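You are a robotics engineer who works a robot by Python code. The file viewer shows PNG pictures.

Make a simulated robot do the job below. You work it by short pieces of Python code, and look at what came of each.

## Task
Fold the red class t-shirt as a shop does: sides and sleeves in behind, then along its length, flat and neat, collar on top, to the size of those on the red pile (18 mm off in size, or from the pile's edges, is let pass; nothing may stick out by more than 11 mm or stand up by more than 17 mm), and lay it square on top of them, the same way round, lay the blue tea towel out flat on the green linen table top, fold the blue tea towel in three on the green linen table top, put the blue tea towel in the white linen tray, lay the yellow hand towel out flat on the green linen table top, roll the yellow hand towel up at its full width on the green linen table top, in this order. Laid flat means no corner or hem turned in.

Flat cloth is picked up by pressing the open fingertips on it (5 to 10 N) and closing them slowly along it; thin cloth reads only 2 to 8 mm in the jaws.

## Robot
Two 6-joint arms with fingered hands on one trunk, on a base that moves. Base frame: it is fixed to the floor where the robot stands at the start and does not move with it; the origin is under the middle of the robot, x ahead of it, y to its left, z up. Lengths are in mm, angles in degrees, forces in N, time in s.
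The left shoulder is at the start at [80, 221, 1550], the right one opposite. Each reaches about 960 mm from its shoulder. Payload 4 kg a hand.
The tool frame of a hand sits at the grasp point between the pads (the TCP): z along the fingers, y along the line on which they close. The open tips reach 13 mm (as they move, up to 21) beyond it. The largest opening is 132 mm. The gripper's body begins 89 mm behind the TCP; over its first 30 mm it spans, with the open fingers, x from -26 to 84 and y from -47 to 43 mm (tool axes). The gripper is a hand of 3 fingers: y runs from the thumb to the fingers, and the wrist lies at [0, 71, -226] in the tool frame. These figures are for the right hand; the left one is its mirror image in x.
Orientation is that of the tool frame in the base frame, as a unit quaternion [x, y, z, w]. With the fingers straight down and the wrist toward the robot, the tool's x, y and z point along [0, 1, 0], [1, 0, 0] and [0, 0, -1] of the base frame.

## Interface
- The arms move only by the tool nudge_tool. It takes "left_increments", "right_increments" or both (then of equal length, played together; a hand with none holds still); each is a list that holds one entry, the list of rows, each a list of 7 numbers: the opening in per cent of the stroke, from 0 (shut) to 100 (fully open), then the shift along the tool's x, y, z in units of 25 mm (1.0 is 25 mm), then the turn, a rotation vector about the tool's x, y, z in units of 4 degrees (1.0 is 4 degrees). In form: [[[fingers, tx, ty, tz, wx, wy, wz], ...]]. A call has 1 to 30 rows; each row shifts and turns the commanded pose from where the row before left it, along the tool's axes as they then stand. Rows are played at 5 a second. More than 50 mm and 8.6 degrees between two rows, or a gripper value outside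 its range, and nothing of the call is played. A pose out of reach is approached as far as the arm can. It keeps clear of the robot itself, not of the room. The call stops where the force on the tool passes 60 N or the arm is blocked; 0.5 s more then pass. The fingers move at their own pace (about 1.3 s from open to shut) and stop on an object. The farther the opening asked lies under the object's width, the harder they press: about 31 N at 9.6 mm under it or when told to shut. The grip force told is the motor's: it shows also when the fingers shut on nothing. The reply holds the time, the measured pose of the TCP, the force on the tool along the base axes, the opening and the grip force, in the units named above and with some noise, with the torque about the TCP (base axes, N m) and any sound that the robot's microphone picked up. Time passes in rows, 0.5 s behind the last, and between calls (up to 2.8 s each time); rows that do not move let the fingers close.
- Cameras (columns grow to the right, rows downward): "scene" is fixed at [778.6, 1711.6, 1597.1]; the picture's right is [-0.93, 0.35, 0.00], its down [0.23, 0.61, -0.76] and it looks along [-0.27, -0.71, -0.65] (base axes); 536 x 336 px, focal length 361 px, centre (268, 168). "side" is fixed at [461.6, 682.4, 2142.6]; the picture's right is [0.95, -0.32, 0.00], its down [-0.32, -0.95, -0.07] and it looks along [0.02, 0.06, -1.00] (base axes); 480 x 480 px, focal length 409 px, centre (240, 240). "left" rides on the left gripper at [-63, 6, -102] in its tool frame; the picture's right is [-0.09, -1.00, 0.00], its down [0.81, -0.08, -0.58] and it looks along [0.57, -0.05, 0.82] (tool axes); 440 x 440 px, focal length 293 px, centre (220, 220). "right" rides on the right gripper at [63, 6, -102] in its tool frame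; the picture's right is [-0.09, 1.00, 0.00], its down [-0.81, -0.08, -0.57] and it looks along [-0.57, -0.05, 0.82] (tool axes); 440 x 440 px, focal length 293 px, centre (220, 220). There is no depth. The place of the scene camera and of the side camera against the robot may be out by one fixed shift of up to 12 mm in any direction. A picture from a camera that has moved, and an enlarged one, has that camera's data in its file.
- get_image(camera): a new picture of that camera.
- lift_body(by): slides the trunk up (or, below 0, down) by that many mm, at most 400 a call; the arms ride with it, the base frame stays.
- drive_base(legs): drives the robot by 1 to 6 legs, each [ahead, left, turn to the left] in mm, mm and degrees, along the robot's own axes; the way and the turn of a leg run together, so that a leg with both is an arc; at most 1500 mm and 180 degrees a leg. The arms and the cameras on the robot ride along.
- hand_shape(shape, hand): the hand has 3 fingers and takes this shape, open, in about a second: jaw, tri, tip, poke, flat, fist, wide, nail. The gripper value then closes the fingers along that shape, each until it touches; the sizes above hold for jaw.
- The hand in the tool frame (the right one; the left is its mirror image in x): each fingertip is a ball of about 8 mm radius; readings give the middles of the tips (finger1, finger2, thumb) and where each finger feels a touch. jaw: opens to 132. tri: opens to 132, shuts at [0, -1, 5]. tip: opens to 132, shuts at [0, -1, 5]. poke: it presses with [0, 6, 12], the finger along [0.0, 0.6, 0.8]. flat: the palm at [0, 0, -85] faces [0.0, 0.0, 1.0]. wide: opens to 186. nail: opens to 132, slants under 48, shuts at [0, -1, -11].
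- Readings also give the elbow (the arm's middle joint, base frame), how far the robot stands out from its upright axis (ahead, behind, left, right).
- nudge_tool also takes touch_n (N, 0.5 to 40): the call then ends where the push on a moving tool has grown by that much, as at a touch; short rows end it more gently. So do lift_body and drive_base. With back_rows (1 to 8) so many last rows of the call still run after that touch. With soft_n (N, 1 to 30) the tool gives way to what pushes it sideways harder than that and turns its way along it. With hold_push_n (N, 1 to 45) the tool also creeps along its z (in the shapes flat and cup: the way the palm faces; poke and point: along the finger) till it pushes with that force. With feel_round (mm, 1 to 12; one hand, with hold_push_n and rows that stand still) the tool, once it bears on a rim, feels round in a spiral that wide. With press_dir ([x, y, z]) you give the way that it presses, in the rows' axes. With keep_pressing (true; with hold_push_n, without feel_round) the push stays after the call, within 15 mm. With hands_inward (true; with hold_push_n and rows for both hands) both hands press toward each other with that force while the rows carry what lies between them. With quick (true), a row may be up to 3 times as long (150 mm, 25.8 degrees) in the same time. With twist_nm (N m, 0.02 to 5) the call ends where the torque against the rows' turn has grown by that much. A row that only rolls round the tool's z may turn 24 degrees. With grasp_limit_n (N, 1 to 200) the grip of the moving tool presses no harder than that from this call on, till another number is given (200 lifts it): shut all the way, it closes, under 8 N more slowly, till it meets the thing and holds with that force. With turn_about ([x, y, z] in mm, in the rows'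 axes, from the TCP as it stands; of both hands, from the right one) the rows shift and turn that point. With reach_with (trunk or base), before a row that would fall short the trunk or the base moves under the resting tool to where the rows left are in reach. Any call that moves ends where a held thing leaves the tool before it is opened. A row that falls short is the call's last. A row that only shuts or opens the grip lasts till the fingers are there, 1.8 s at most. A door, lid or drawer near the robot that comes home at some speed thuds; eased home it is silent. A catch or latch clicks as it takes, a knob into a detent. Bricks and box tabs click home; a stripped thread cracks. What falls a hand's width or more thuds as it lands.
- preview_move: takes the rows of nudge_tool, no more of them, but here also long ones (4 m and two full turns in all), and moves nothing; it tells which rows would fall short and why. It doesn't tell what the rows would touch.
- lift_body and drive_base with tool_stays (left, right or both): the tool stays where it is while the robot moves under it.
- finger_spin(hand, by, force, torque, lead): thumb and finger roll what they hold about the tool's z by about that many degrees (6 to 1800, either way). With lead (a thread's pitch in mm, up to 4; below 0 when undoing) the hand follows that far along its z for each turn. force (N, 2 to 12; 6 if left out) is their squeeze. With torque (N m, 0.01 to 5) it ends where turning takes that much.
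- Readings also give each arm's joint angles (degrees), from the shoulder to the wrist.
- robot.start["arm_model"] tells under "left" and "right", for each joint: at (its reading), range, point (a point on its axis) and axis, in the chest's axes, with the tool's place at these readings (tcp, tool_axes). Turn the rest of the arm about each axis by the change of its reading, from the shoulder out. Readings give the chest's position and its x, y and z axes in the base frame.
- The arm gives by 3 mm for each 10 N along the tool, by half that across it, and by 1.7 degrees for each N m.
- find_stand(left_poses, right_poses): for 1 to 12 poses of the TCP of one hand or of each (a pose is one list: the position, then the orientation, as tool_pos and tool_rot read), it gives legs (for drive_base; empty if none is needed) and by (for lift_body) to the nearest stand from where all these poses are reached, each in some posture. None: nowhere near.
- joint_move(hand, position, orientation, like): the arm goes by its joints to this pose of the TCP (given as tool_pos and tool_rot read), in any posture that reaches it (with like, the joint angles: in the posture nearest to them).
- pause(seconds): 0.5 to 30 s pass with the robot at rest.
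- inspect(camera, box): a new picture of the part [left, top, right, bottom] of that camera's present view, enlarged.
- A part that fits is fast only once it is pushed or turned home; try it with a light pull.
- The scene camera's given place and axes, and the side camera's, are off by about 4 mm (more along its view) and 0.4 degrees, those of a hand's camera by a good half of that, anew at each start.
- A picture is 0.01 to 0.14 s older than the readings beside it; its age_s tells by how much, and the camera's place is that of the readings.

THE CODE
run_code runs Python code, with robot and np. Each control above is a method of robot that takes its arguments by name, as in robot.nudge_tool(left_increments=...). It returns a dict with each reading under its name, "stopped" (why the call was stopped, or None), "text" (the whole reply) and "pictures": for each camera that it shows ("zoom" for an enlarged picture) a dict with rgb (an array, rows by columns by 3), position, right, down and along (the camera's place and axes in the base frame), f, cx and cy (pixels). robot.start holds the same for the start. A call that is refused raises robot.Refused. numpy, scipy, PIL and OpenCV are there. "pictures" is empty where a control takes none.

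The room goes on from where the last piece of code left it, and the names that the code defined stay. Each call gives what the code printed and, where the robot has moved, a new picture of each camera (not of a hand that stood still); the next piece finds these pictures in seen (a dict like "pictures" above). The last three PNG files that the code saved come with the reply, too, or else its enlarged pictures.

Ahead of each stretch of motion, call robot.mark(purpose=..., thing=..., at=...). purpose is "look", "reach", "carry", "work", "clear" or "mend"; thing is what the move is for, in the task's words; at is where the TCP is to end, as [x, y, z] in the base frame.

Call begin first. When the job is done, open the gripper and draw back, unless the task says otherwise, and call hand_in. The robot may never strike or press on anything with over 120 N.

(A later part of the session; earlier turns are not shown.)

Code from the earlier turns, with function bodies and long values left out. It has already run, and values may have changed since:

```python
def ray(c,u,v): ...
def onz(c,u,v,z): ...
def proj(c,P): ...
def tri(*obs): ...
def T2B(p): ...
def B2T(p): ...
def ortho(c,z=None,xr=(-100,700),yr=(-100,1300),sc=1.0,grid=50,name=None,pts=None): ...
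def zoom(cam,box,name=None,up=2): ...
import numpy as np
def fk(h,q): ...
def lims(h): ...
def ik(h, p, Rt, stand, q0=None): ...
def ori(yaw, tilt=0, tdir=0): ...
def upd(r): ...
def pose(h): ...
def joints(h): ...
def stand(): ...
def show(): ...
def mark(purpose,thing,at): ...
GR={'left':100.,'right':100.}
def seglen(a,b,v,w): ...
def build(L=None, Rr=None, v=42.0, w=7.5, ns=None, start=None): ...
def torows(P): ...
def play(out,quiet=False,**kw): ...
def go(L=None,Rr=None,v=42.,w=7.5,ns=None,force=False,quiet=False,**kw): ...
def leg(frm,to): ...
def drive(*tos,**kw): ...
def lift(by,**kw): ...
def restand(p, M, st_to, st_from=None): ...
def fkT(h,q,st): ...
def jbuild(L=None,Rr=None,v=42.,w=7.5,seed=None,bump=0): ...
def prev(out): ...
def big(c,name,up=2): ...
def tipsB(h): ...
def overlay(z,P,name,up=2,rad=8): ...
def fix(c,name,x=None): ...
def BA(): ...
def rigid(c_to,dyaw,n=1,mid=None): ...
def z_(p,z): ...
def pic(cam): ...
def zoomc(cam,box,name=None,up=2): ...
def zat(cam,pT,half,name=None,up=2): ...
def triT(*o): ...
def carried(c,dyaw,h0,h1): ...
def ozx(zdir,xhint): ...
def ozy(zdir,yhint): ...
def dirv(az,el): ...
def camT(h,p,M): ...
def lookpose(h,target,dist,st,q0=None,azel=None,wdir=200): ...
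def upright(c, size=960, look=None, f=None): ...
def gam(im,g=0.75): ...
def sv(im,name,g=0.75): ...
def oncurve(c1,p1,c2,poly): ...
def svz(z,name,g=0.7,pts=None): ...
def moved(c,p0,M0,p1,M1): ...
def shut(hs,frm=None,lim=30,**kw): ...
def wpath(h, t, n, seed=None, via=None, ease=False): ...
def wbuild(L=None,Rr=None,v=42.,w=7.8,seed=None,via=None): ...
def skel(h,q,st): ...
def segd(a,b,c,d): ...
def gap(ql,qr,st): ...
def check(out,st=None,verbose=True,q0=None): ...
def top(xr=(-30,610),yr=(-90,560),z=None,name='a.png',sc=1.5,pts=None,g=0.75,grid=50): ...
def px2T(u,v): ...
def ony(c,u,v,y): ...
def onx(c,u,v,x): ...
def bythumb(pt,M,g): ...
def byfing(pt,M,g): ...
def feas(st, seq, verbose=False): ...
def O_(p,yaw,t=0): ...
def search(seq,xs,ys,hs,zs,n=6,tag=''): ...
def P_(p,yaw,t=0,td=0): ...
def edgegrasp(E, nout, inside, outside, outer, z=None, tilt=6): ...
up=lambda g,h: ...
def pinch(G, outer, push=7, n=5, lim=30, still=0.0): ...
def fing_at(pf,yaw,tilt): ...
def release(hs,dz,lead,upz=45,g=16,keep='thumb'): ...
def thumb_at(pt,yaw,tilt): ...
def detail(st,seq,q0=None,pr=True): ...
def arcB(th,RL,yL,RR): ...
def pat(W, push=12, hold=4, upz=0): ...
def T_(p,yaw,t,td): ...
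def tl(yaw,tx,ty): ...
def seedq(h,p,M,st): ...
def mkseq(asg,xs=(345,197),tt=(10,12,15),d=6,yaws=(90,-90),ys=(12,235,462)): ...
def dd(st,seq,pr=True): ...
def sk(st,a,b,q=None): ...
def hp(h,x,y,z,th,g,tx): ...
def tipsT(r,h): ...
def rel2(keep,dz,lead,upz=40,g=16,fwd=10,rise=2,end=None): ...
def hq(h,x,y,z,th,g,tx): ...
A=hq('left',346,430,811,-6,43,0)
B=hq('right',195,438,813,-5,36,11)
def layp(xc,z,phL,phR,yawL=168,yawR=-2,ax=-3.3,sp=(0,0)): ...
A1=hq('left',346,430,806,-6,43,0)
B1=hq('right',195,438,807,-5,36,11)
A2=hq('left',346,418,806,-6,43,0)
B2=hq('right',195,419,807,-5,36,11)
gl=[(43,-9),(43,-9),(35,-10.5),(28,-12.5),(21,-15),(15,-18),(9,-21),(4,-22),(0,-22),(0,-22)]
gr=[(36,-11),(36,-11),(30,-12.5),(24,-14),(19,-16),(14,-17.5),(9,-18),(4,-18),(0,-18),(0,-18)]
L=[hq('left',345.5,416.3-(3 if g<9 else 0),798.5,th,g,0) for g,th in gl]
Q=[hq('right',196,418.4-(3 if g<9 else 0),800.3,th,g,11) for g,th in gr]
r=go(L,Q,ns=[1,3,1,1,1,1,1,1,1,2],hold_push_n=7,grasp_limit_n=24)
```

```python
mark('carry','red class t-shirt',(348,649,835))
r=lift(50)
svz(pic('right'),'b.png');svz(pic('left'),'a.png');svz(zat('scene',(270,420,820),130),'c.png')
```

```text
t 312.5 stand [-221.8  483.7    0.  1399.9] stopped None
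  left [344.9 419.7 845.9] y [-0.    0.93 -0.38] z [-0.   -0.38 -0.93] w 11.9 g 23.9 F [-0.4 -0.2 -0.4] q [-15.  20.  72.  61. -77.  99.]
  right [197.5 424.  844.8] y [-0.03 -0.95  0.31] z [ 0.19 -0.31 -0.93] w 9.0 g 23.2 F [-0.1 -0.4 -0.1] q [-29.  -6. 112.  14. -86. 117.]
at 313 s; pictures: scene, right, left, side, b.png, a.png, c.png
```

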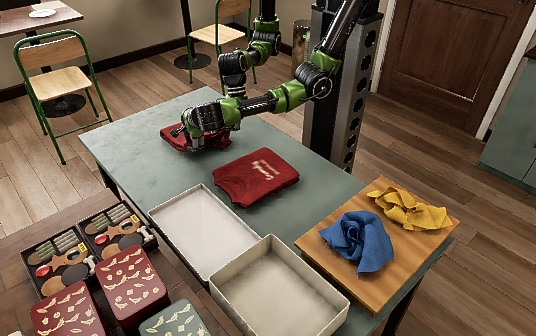

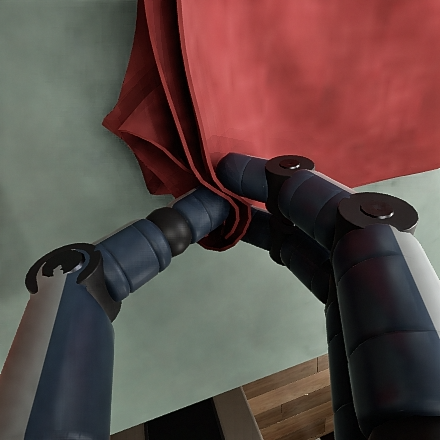

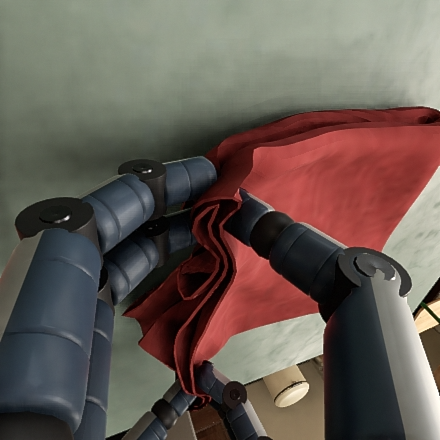

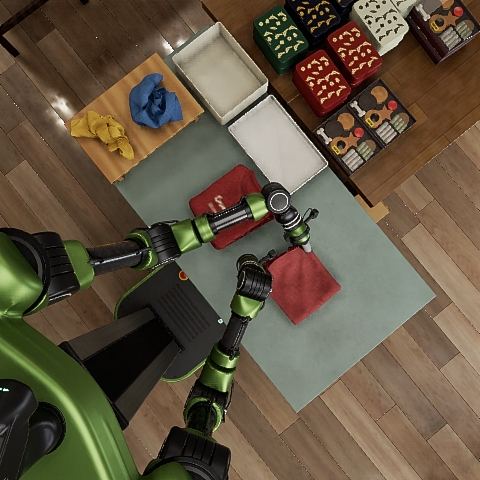

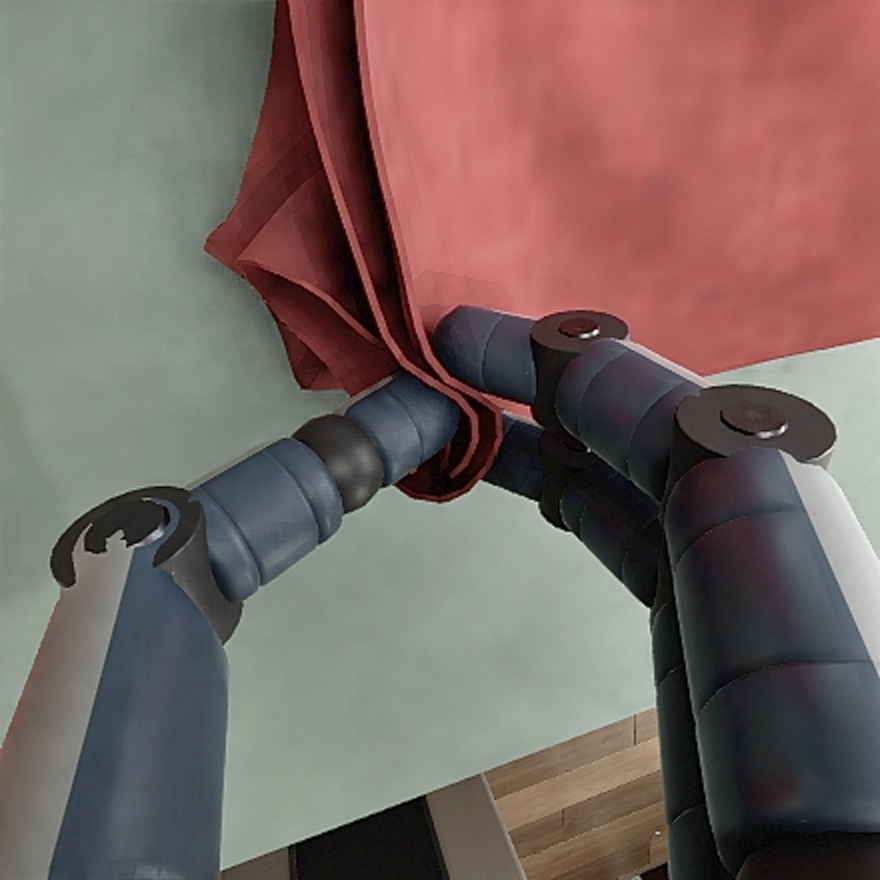

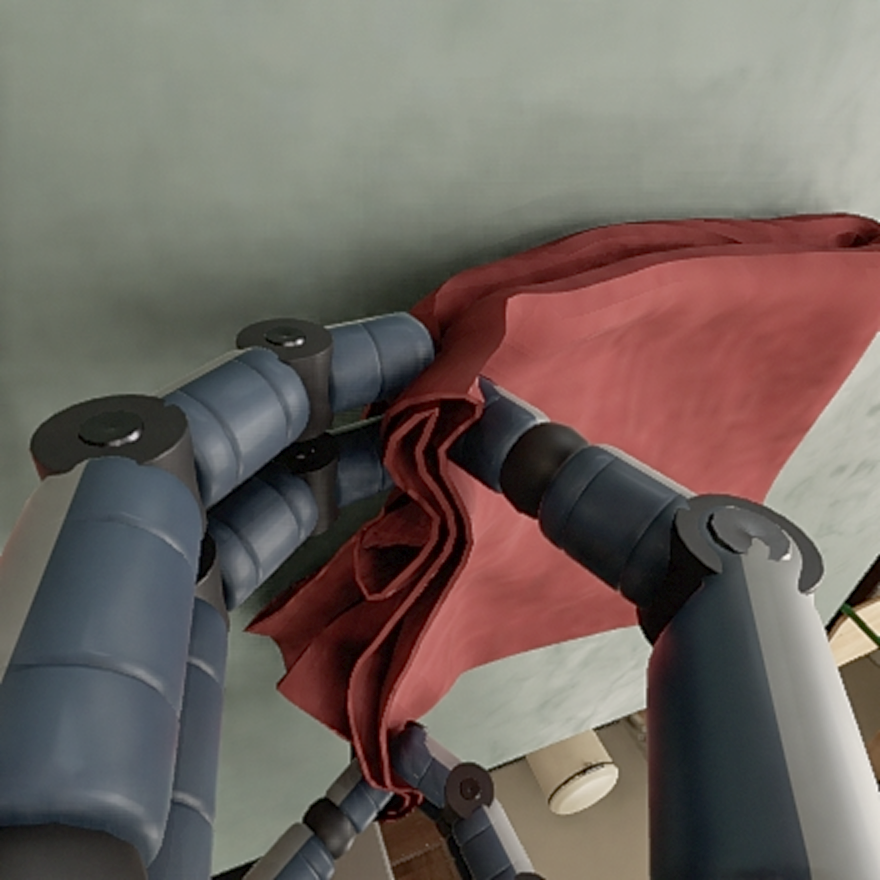

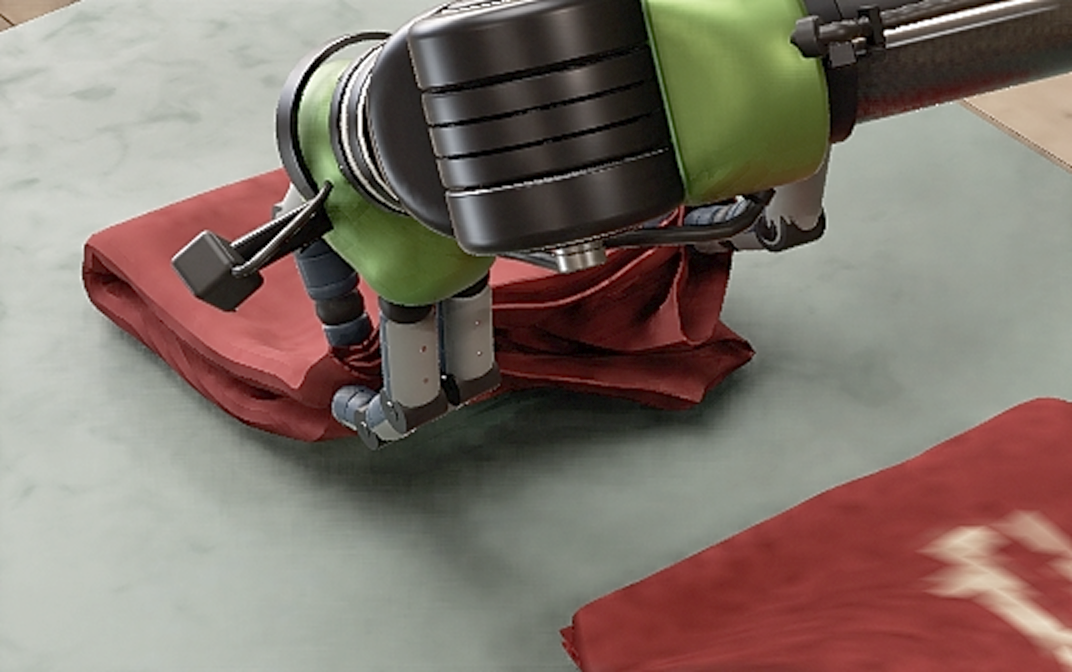

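```python
zl=pic('left');zr=pic('right');zc=zat('scene',(270,420,820),130)
print('neck',triT((zr,205,246),(zl,246,629),(zc,702,404)))
print('corner',triT((zr,303,389),(zl,278,686),(zc,755,351)))
print('flap corner',triT((zr,240,263),(zc,700,345)))
z2=zat('scene',(215,440,800),55);svz(z2,'a.png',g=0.55)
z3=zat('scene',(340,420,835),60);svz(z3,'b.png',g=0.55)
```

```text
neck (array([230.2, 464.4, 795.3]), [1.1, 0.2, 1.1])
corner (array([192.5, 452.3, 796.5]), [3.3, 3.4, 1.0])
flap corner (array([225.8, 457.6, 817.5]), [2.7, 2.7])
at 313 s; pictures: a.png, b.png
```

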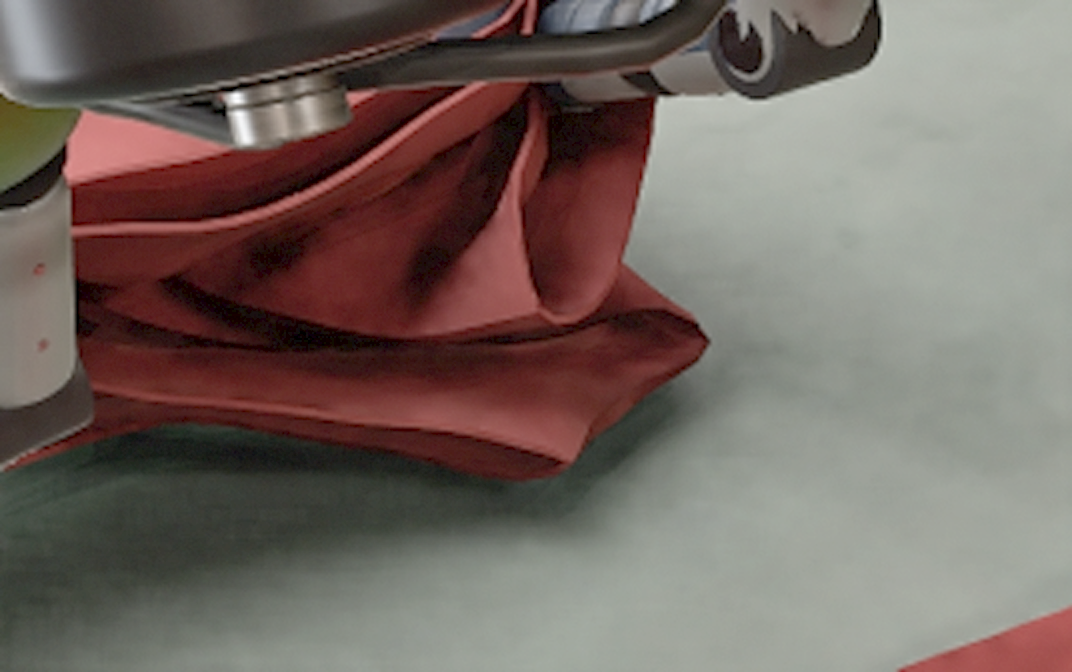

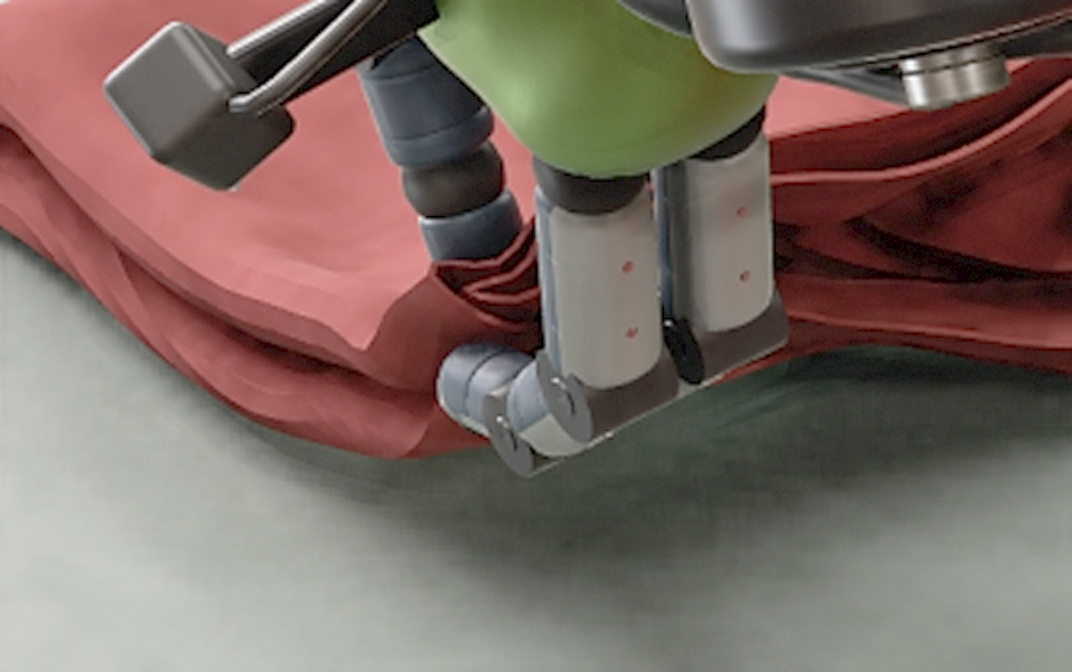

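```python
mark('mend','red class t-shirt',(208,412,800))
Q=[hq('right',208,404,812,-8,0,12),hq('right',208,403,806,-2,0,12),hq('right',208,403,806,2,20,12),hq('right',208,403,806,1,44,12),hq('right',208,403,805,-12.5,44,12)]
out=build(None,Q,v=12,ns=[0,1,2,2,3]);print(check(out))
r=play(out)
print(tipsT(r,'right'))
svz(pic('right'),'b.png');svz(pic('left'),'a.png');svz(zat('scene',(215,440,800),70),'c.png',g=0.55)
```

```text
right rows 11 err (0, 0) margin (29, 0, [-30.0, -6.0, 111.0, 14.0, -86.0, 117.0]) jump 8 qend [-28.  -7. 104.  20. -76. 113.]
gap (28, 2, 4, 10)
False
t 315.5 stand [-221.8  483.8    0.  1398.7] stopped None
  left [345.9 420.9 844.9] y [-0.    0.93 -0.38] z [-0.   -0.38 -0.93] w 11.9 g 24.4 F [-0.3  0.5 -0.5] q [-15.  19.  72.  61. -77.  98.]
  right [207.  440.5 803.2] y [-0.03 -0.98  0.22] z [ 0.2  -0.22 -0.95] w 56.4 g 0.1 F [-1.4  1.2  4.1] q [-28.  -6. 105.  20. -76. 113.]
[array([218.8, 404.6, 808.6]), array([195.1, 402.7, 803.3]), array([209.8, 476. , 790.9])]
at 315 s; pictures: scene, right, side, b.png, a.png, c.png
```

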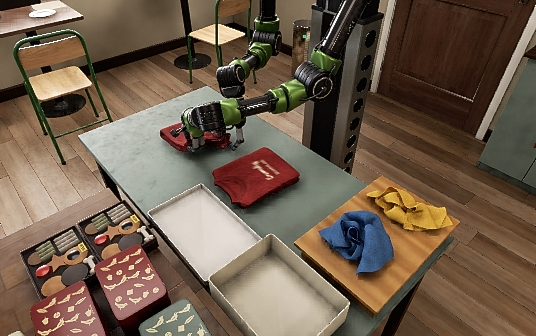

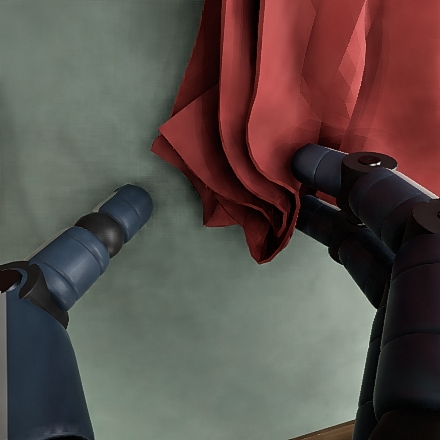

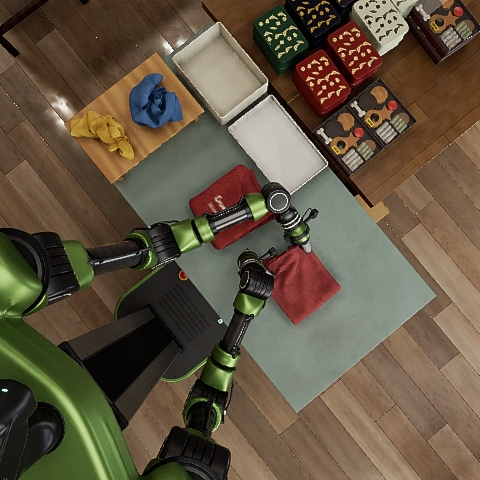

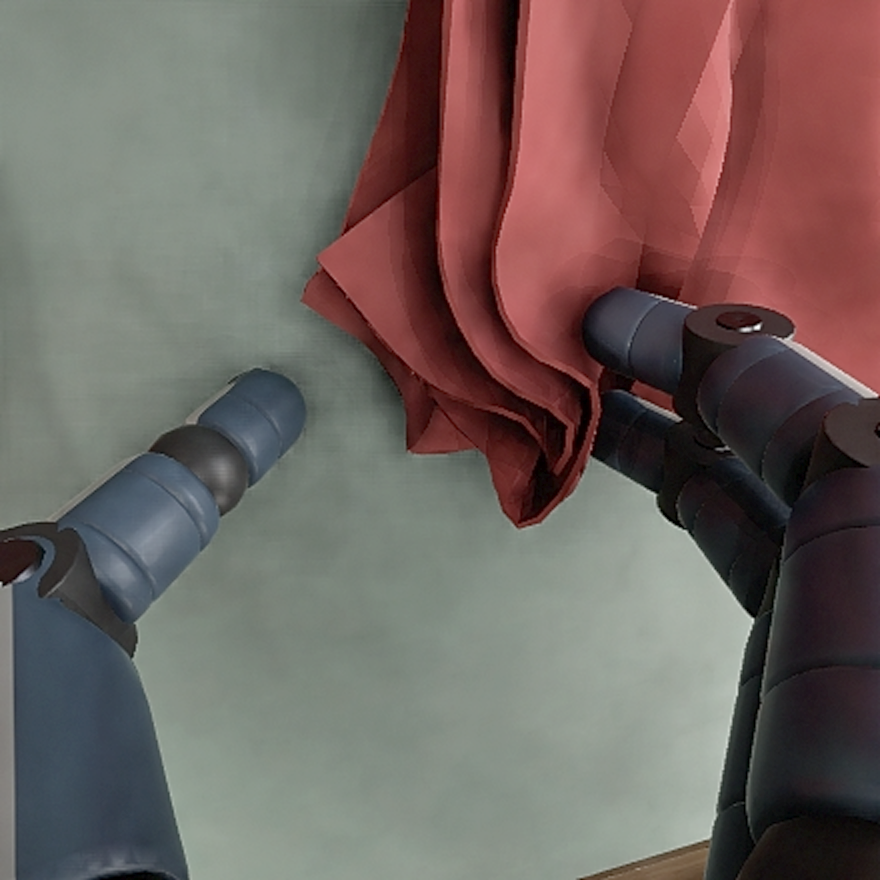

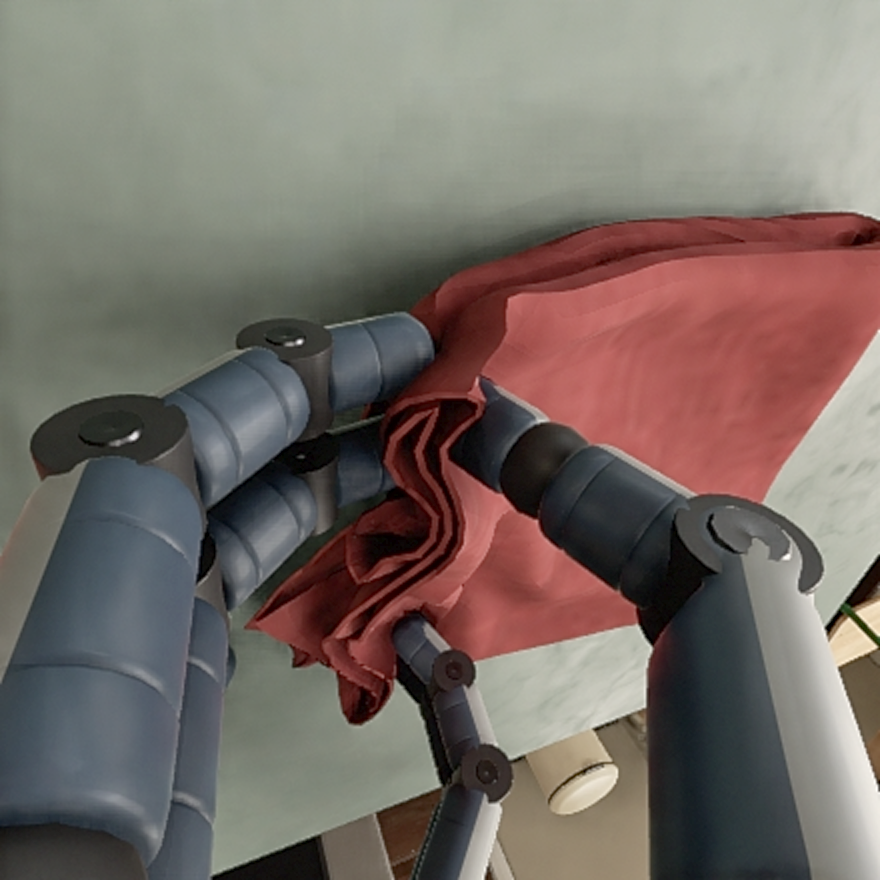

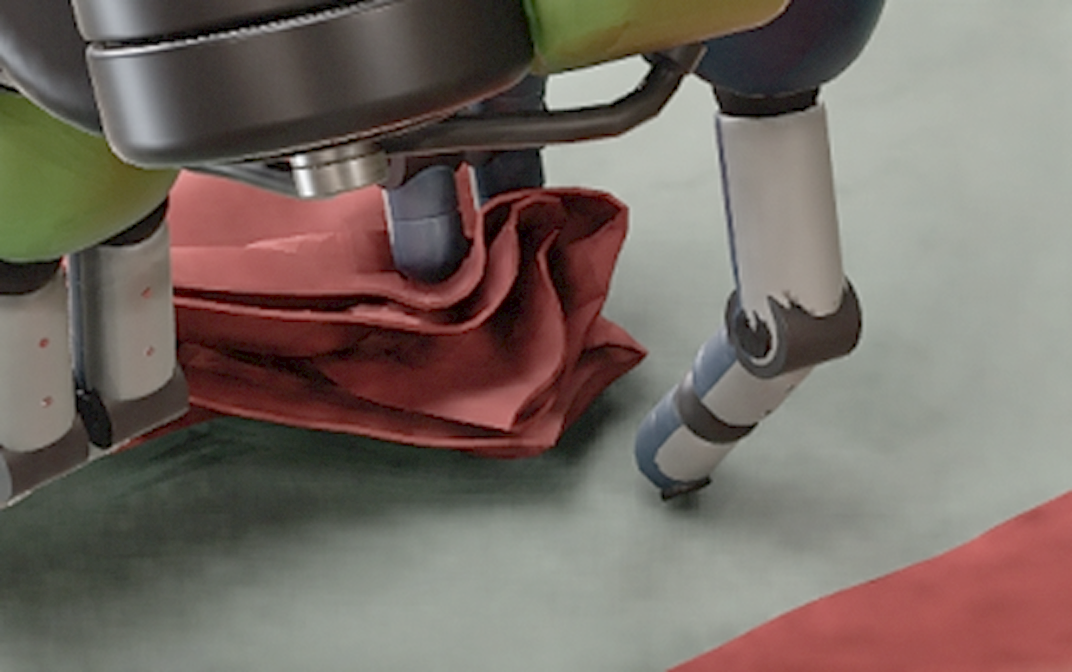

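```python
gr=[(44,-12),(37,-12.5),(31,-14),(25,-16),(20,-18)]
Q=[hq('right',207,403.6,805.5,th,g,12) for g,th in gr]
out=build(None,Q,ns=[1,1,1,1,1]);check(out)
r=play(out,hold_push_n=4)
print(tipsT(r,'right'))
svz(pic('right'),'b.png');svz(zat('scene',(215,440,800),70),'c.png',g=0.55)
```

```text
right rows 5 err (0, 0) margin (37, 5, [-29.0, -6.0, 105.0, 14.0, -78.0, 115.0]) jump 2 qend [-29.  -6. 105.  14. -78. 115.]
gap (28, 2, 4, 1)
t 317.1 stand [-221.8  483.8    0.  1399.8] stopped None
  left [346.3 420.8 844.8] y [-0.    0.93 -0.38] z [-0.   -0.38 -0.93] w 11.9 g 23.8 F [0.6 0.6 0.2] q [-15.  19.  72.  61. -77.  99.]
  right [206.6 423.5 801.5] y [-0.03 -0.95  0.3 ] z [ 0.21 -0.3  -0.93] w 17.7 g 3.5 F [-0.4 -0.1  0.8] q [-29.  -6. 104.  14. -78. 114.]
[array([218.8, 410.3, 805.4]), array([194.6, 409.9, 800.3]), array([207. , 433. , 797.2])]
at 317 s; pictures: scene, right, side, b.png, c.png
```

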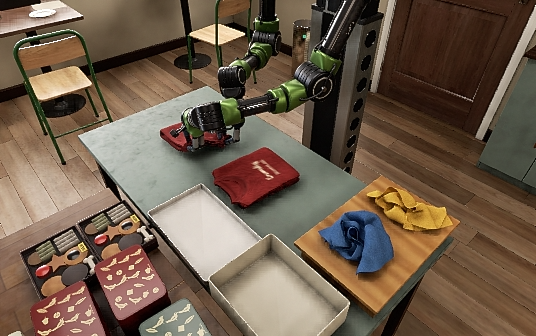

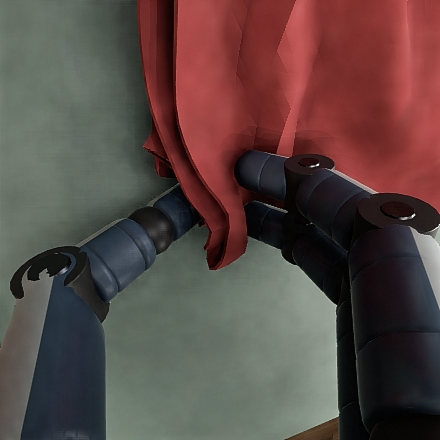

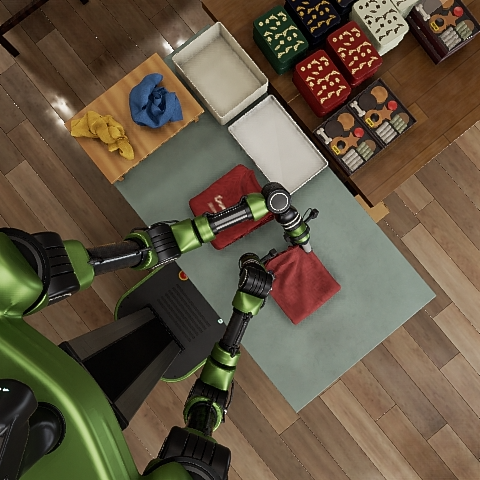

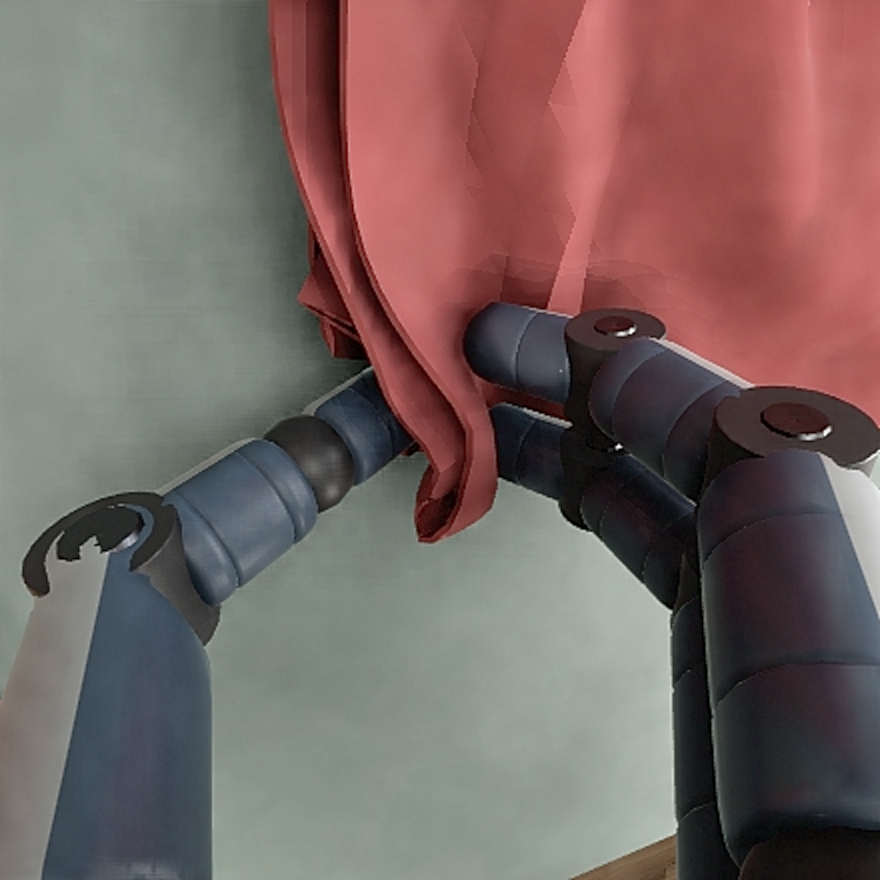

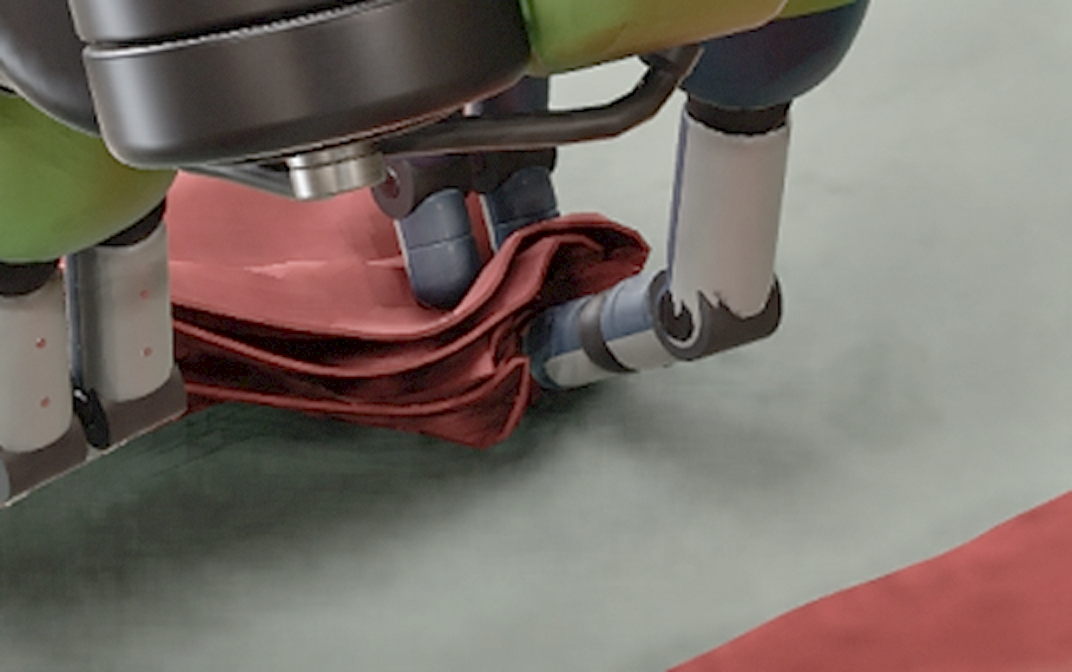

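```python
top((130,420),(180,540),name='a.png',sc=2.4,z=795)
zl=pic('left');zr=pic('right');svz(zl,'b.png',g=0.6)
zc=zat('scene',(215,440,800),70)
print('neck',triT((zr,333,358),(zc,487,444)),'flap',triT((zr,298,302),(zc,497,375)))
z4=zat('side',(190,400,795),70);svz(z4,'c.png',g=0.6)
```

```text
neck (array([223.1, 439.2, 780.7]), [7.0, 7.0]) flap (array([233., 448., 806.]), [0.4, 0.4])
at 317 s; pictures: a.png, b.png, c.png
```

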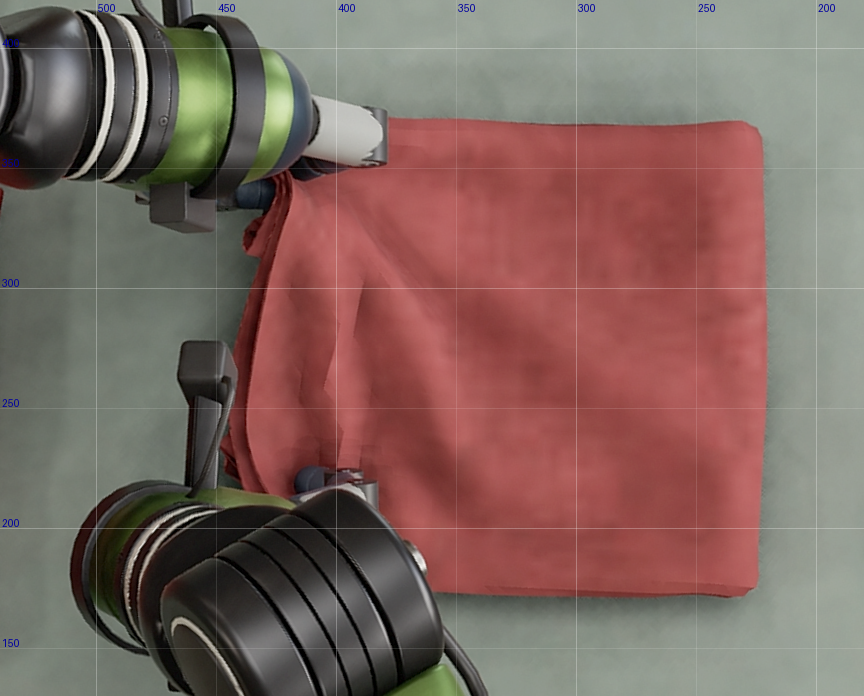

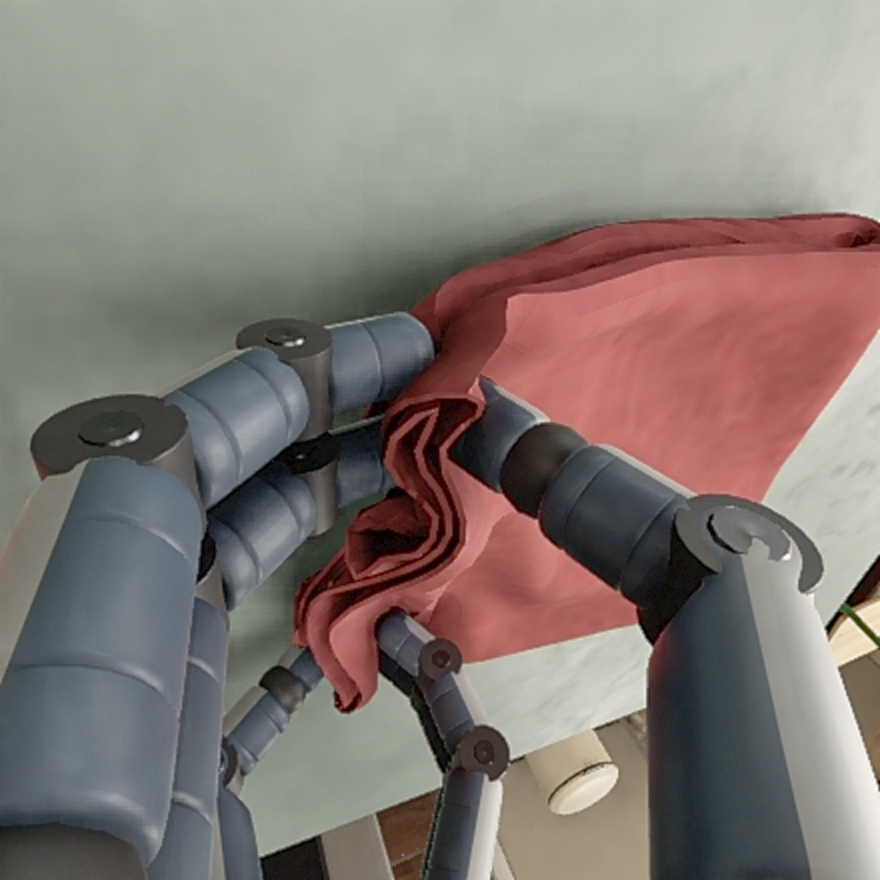

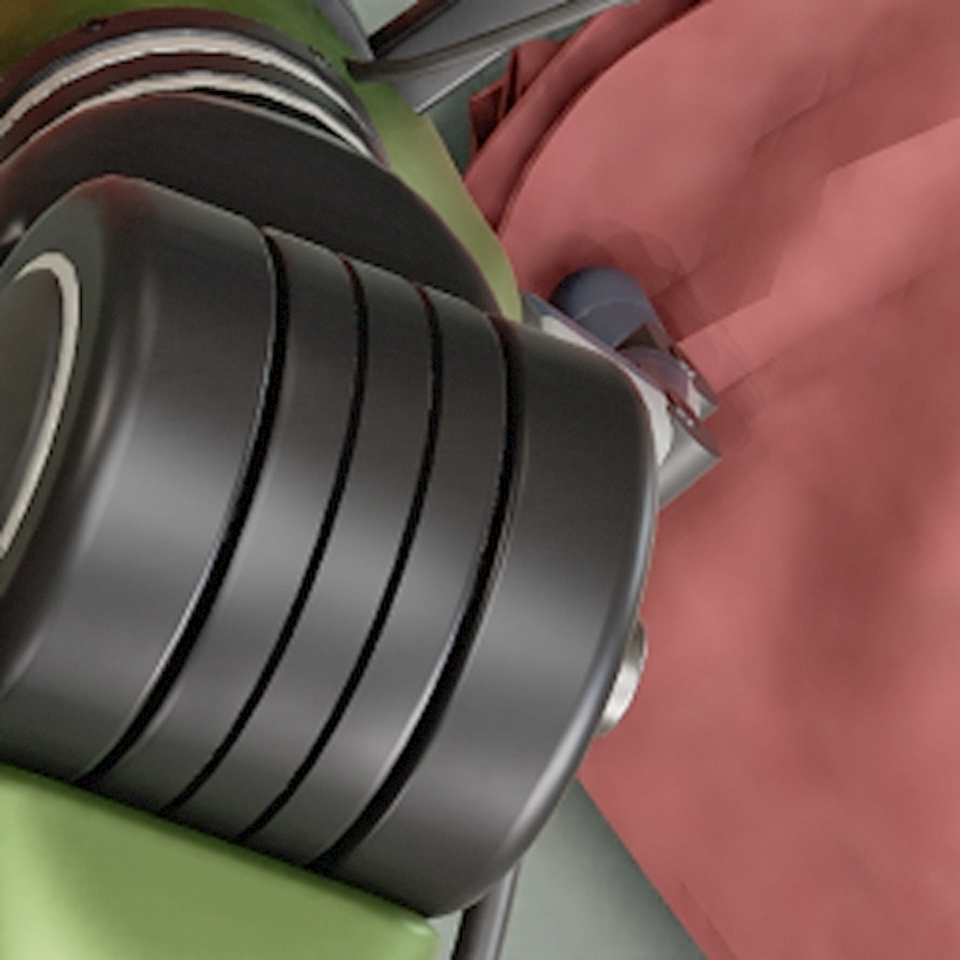

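```python
print([ (np.round(o[0],1).tolist(),o[2]) for o in out['right']],GR)
r=upd(robot.nudge_tool(right_increments=[[[20,0,0,0,0,0,0]]*3+[[10,0,0,0,0,0,0],[0,0,0,0,0,0,0],[0,0,0,0,0,0,0],[0,0,0,0,0,0,0]]],hold_push_n=8,grasp_limit_n=24));GR['right']=0.;show()
print(tipsT(r,'right'))
p,M=pose('right')
r=go(None,[(p+[-2,0,20],M,0),((201,p[1]-2,845),M,0)],v=12,force=True)
svz(pic('right'),'a.png');svz(pic('left'),'b.png');svz(zat('scene',(260,420,820),100),'c.png',g=0.55)
```

```text
[([207.0, 440.5, 803.2], 44.0), ([206.8, 440.9, 802.6], 44.0), ([206.7, 436.3, 803.3], 37.0), ([206.7, 432.4, 803.4], 31.0), ([206.7, 428.5, 803.5], 25.0), ([206.7, 425.3, 803.6], 20.0)] {'left': 0.0, 'right': 20.0}
t 319.4 stand [-221.8  483.8    0.  1399.7] stopped None
  left [345.9 420.7 845. ] y [-0.    0.93 -0.38] z [-0.   -0.38 -0.93] w 11.9 g 24.0 F [-0.  -0.3 -0.5] q [-15.  20.  72.  61. -77.  98.]
  right [207.4 420.9 797.6] y [-0.03 -0.95  0.31] z [ 0.2  -0.31 -0.93] w 12.4 g 23.8 F [-2.  -0.3  8.3] q [-28.  -6. 103.  15. -77. 113.]
[array([220. , 409. , 799.6]), array([195.8, 408.3, 794.9]), array([208.3, 429.1, 793.9])]
t 321.3 stand [-221.8  483.8    0.  1400.8] stopped None
  left [346.4 420.7 844.9] y [-0.    0.93 -0.38] z [-0.   -0.38 -0.93] w 11.8 g 24.4 F [-0.3 -0.7  0.3] q [-15.  19.  72.  61. -77.  99.]
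  right [202.1 419.5 839.6] y [-0.03 -0.95  0.31] z [ 0.21 -0.31 -0.93] w 11.2 g 11.2 F [ 0.4 -0.1 -0.2] q [-29.  -7. 111.  14. -84. 116.]
at 321 s; pictures: scene, right, side, a.png, b.png, c.png
```

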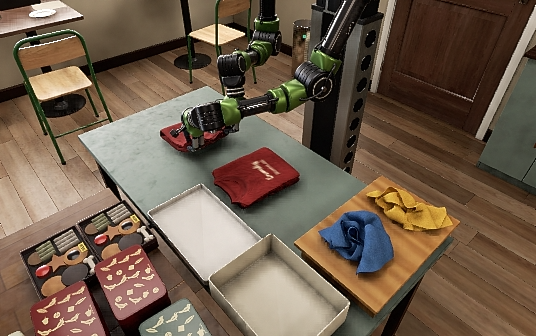

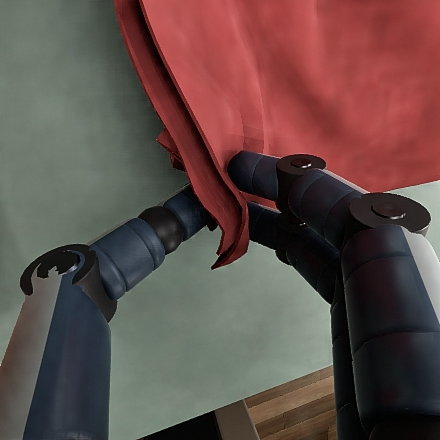

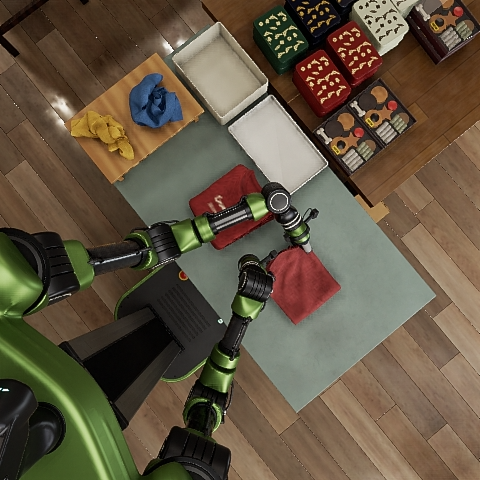

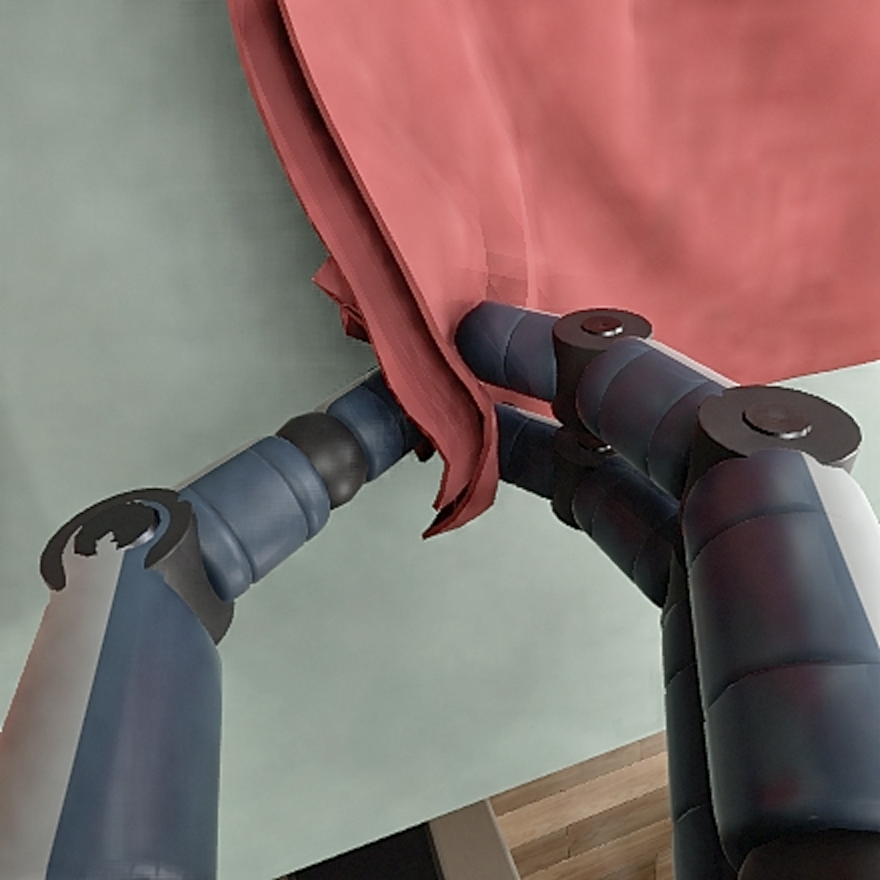

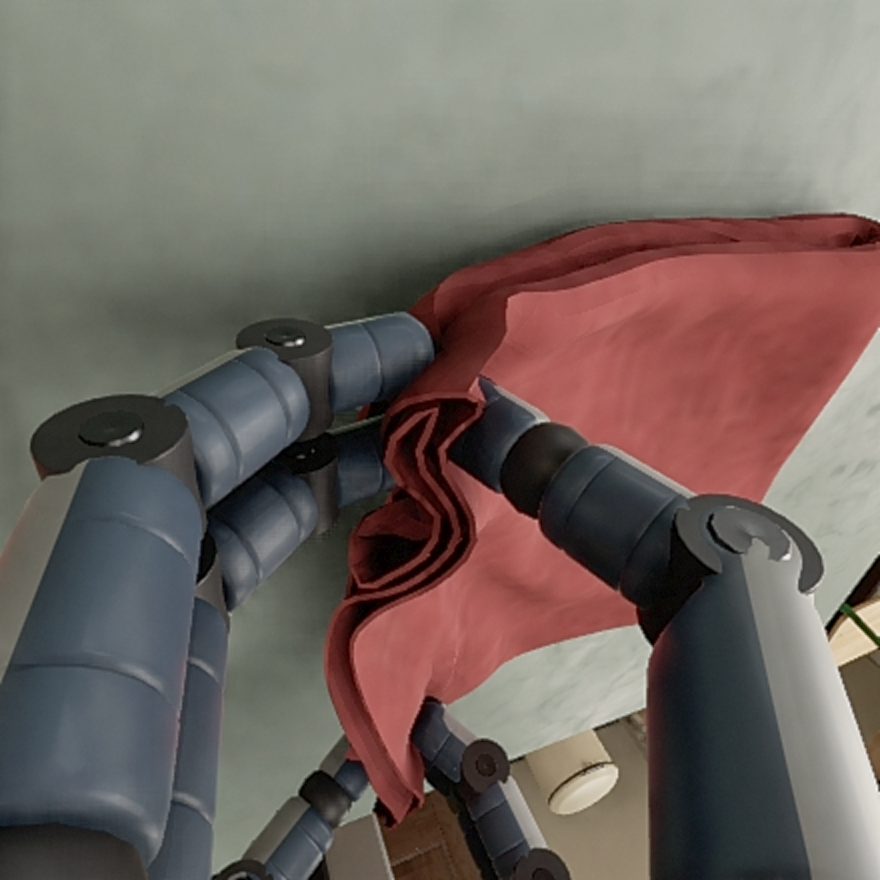

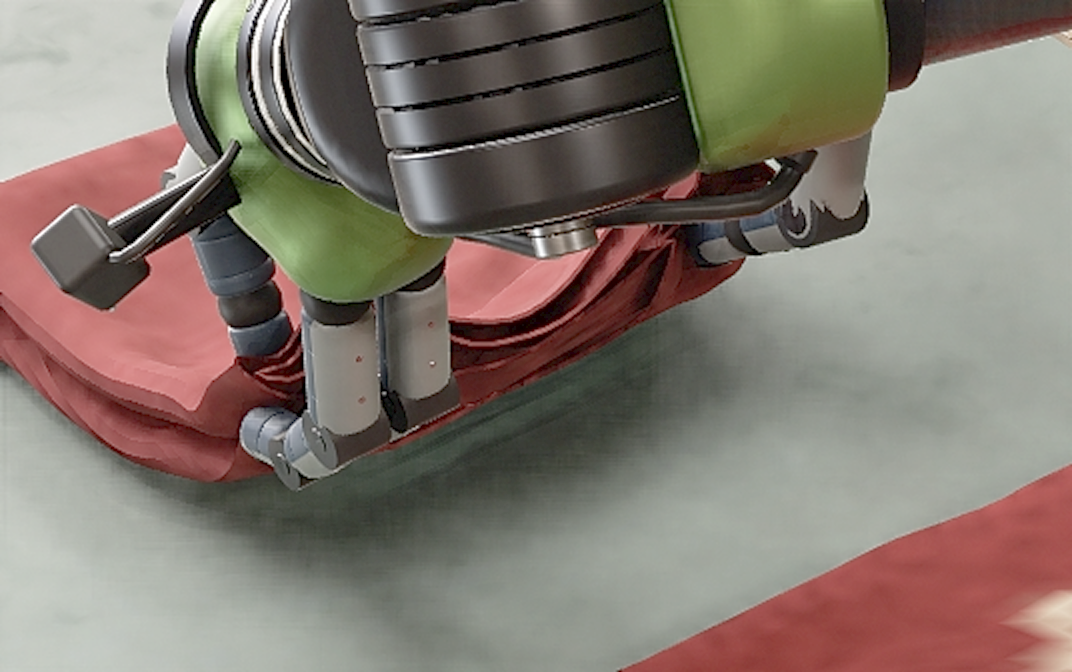

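```python
st=stand()
def pairp(c,psi,yl,yr,tL,tR,sL=0,sR=0,dl=76.5,dr=73.0):
    a=np.radians(psi);n=np.array([np.cos(a),np.sin(a),0]);c=np.array(c,float)
    return (c+n*dl,tl(yl,*tL),0),(c-n*dr,tl(yr,*tR),0)
W=[pairp((271,408,905),0,90,-90,(4,-14),(16,-12)),
   pairp((266,405,985),6,95,-85,(14,-8),(26,-4)),
   pairp((245,445,1050),26,113,-66,(24,-4),(38,4)),
   pairp((185,560,1060),62,145,-30,(26,0),(42,10)),
   pairp((122,662,1052),86.7,168,-3,(22,0),(40,12)),
   pairp((124,662,1020),86.7,168,-3,(20,0),(36,12)),
   pairp((190,658,990),86.7,168,-3,(12,0),(28,12)),
   pairp((270,653,925),86.7,168,-3,(0,0),(14,12)),
   pairp((325,650,860),86.7,168,-3,(-10,0),(4,12)),
   pairp((342,649,842),86.7,168,-3,(-14,0),(1,12))]
q={h:joints(h) for h in('left','right')}
for a,b in W:
    o,g_,q=sk(st,a,b,q);print(o,g_)
```

```text
[('l', 0, 35, [-20, 19, 84, 49, -80, 110]), ('r', 0, 23, [-25, -10, 124, 20, -89, 113])] (36, 2, 4)
[('l', 0, 32, [-24, 17, 103, 36, -83, 122]), ('r', 0, 9, [-19, -13, 138, 27, -93, 104])] (38, 2, 4)
[('l', 0, 22, [-23, 8, 125, 23, -80, 135]), ('r', 7, 0, [-19, -13, 147, 32, -101, 88])] (40, 2, 4)
[('l', 9, 0, [-9, -14, 147, 15, -72, 152]), ('r', 1, 0, [-41, -7, 146, 20, -115, 73])] (47, 2, 4)
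[('l', 60, 0, [39, -27, 147, 51, -77, 135]), ('r', 31, 0, [-60, -2, 136, 6, -115, 62])] (93, 2, 4)
[('l', 38, 0, [30, -31, 147, 41, -69, 137]), ('r', 24, 0, [-57, -2, 132, 11, -115, 62])] (68, 2, 4)
[('l', 0, 5, [12, -18, 142, 18, -76, 158]), ('r', 30, 0, [-45, 4, 121, 20, -115, 54])] (46, 2, 4)
[('l', 0, 9, [7, -2, 119, 12, -79, 163]), ('r', 33, 0, [-33, 16, 95, 29, -115, 46])] (39, 2, 4)
[('l', 0, 8, [5, 10, 96, 10, -77, 164]), ('r', 11, 0, [-28, 33, 58, 30, -115, 34])] (34, 2, 4)
[('l', 0, 8, [5, 15, 86, 10, -77, 164]), ('r', 0, 2, [-26, 40, 44, 29, -113, 29])] (38, 2, 4)
at 321 s; pictures: none, as the robot has not moved
```

```python
def mint(h,p,yaw,sy,st,q0,rng=range(-20,60,3),mm=4):
    for t in rng:
        q,e,m=ik(h,p,tl(yaw,t,sy),st,q0)
        if e<0.5 and m>=mm: return t,q
    return None,q0
for zc in(1450,1480,1510,1550):
    stz=(st[0],st[1],0,zc);o=[]
    for c in[(125,662,1050),(127,662,1020),(190,658,990),(270,653,925),(325,650,860),(342,649,838)]:
        a,b=pairp(c,86.7,168,-3,(0,0),(0,0))
        tL,_=mint('left',a[0],168,0,stz,np.array([10,0,110,15,-75,160.]));tR,_=mint('right',b[0],-3,12,stz,np.array([-40,15,90,25,-105,45.]))
        o.append((tL,tR))
    print(zc,o)
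```

```text
1450 [(-14, 49), (-20, 43), (-20, 37), (-20, 25), (-20, -5), (-20, 1)]
1480 [(-20, 43), (-20, 37), (-20, 31), (-20, 19), (-20, 1), (-20, 7)]
1510 [(-20, 37), (-20, 31), (-20, 28), (-20, 13), (-20, 4), (-20, 13)]
1550 [(-20, 28), (-20, 22), (-20, 19), (-20, -8), (-20, 13), (-20, 22)]
at 321 s; pictures: none, as the robot has not moved
```

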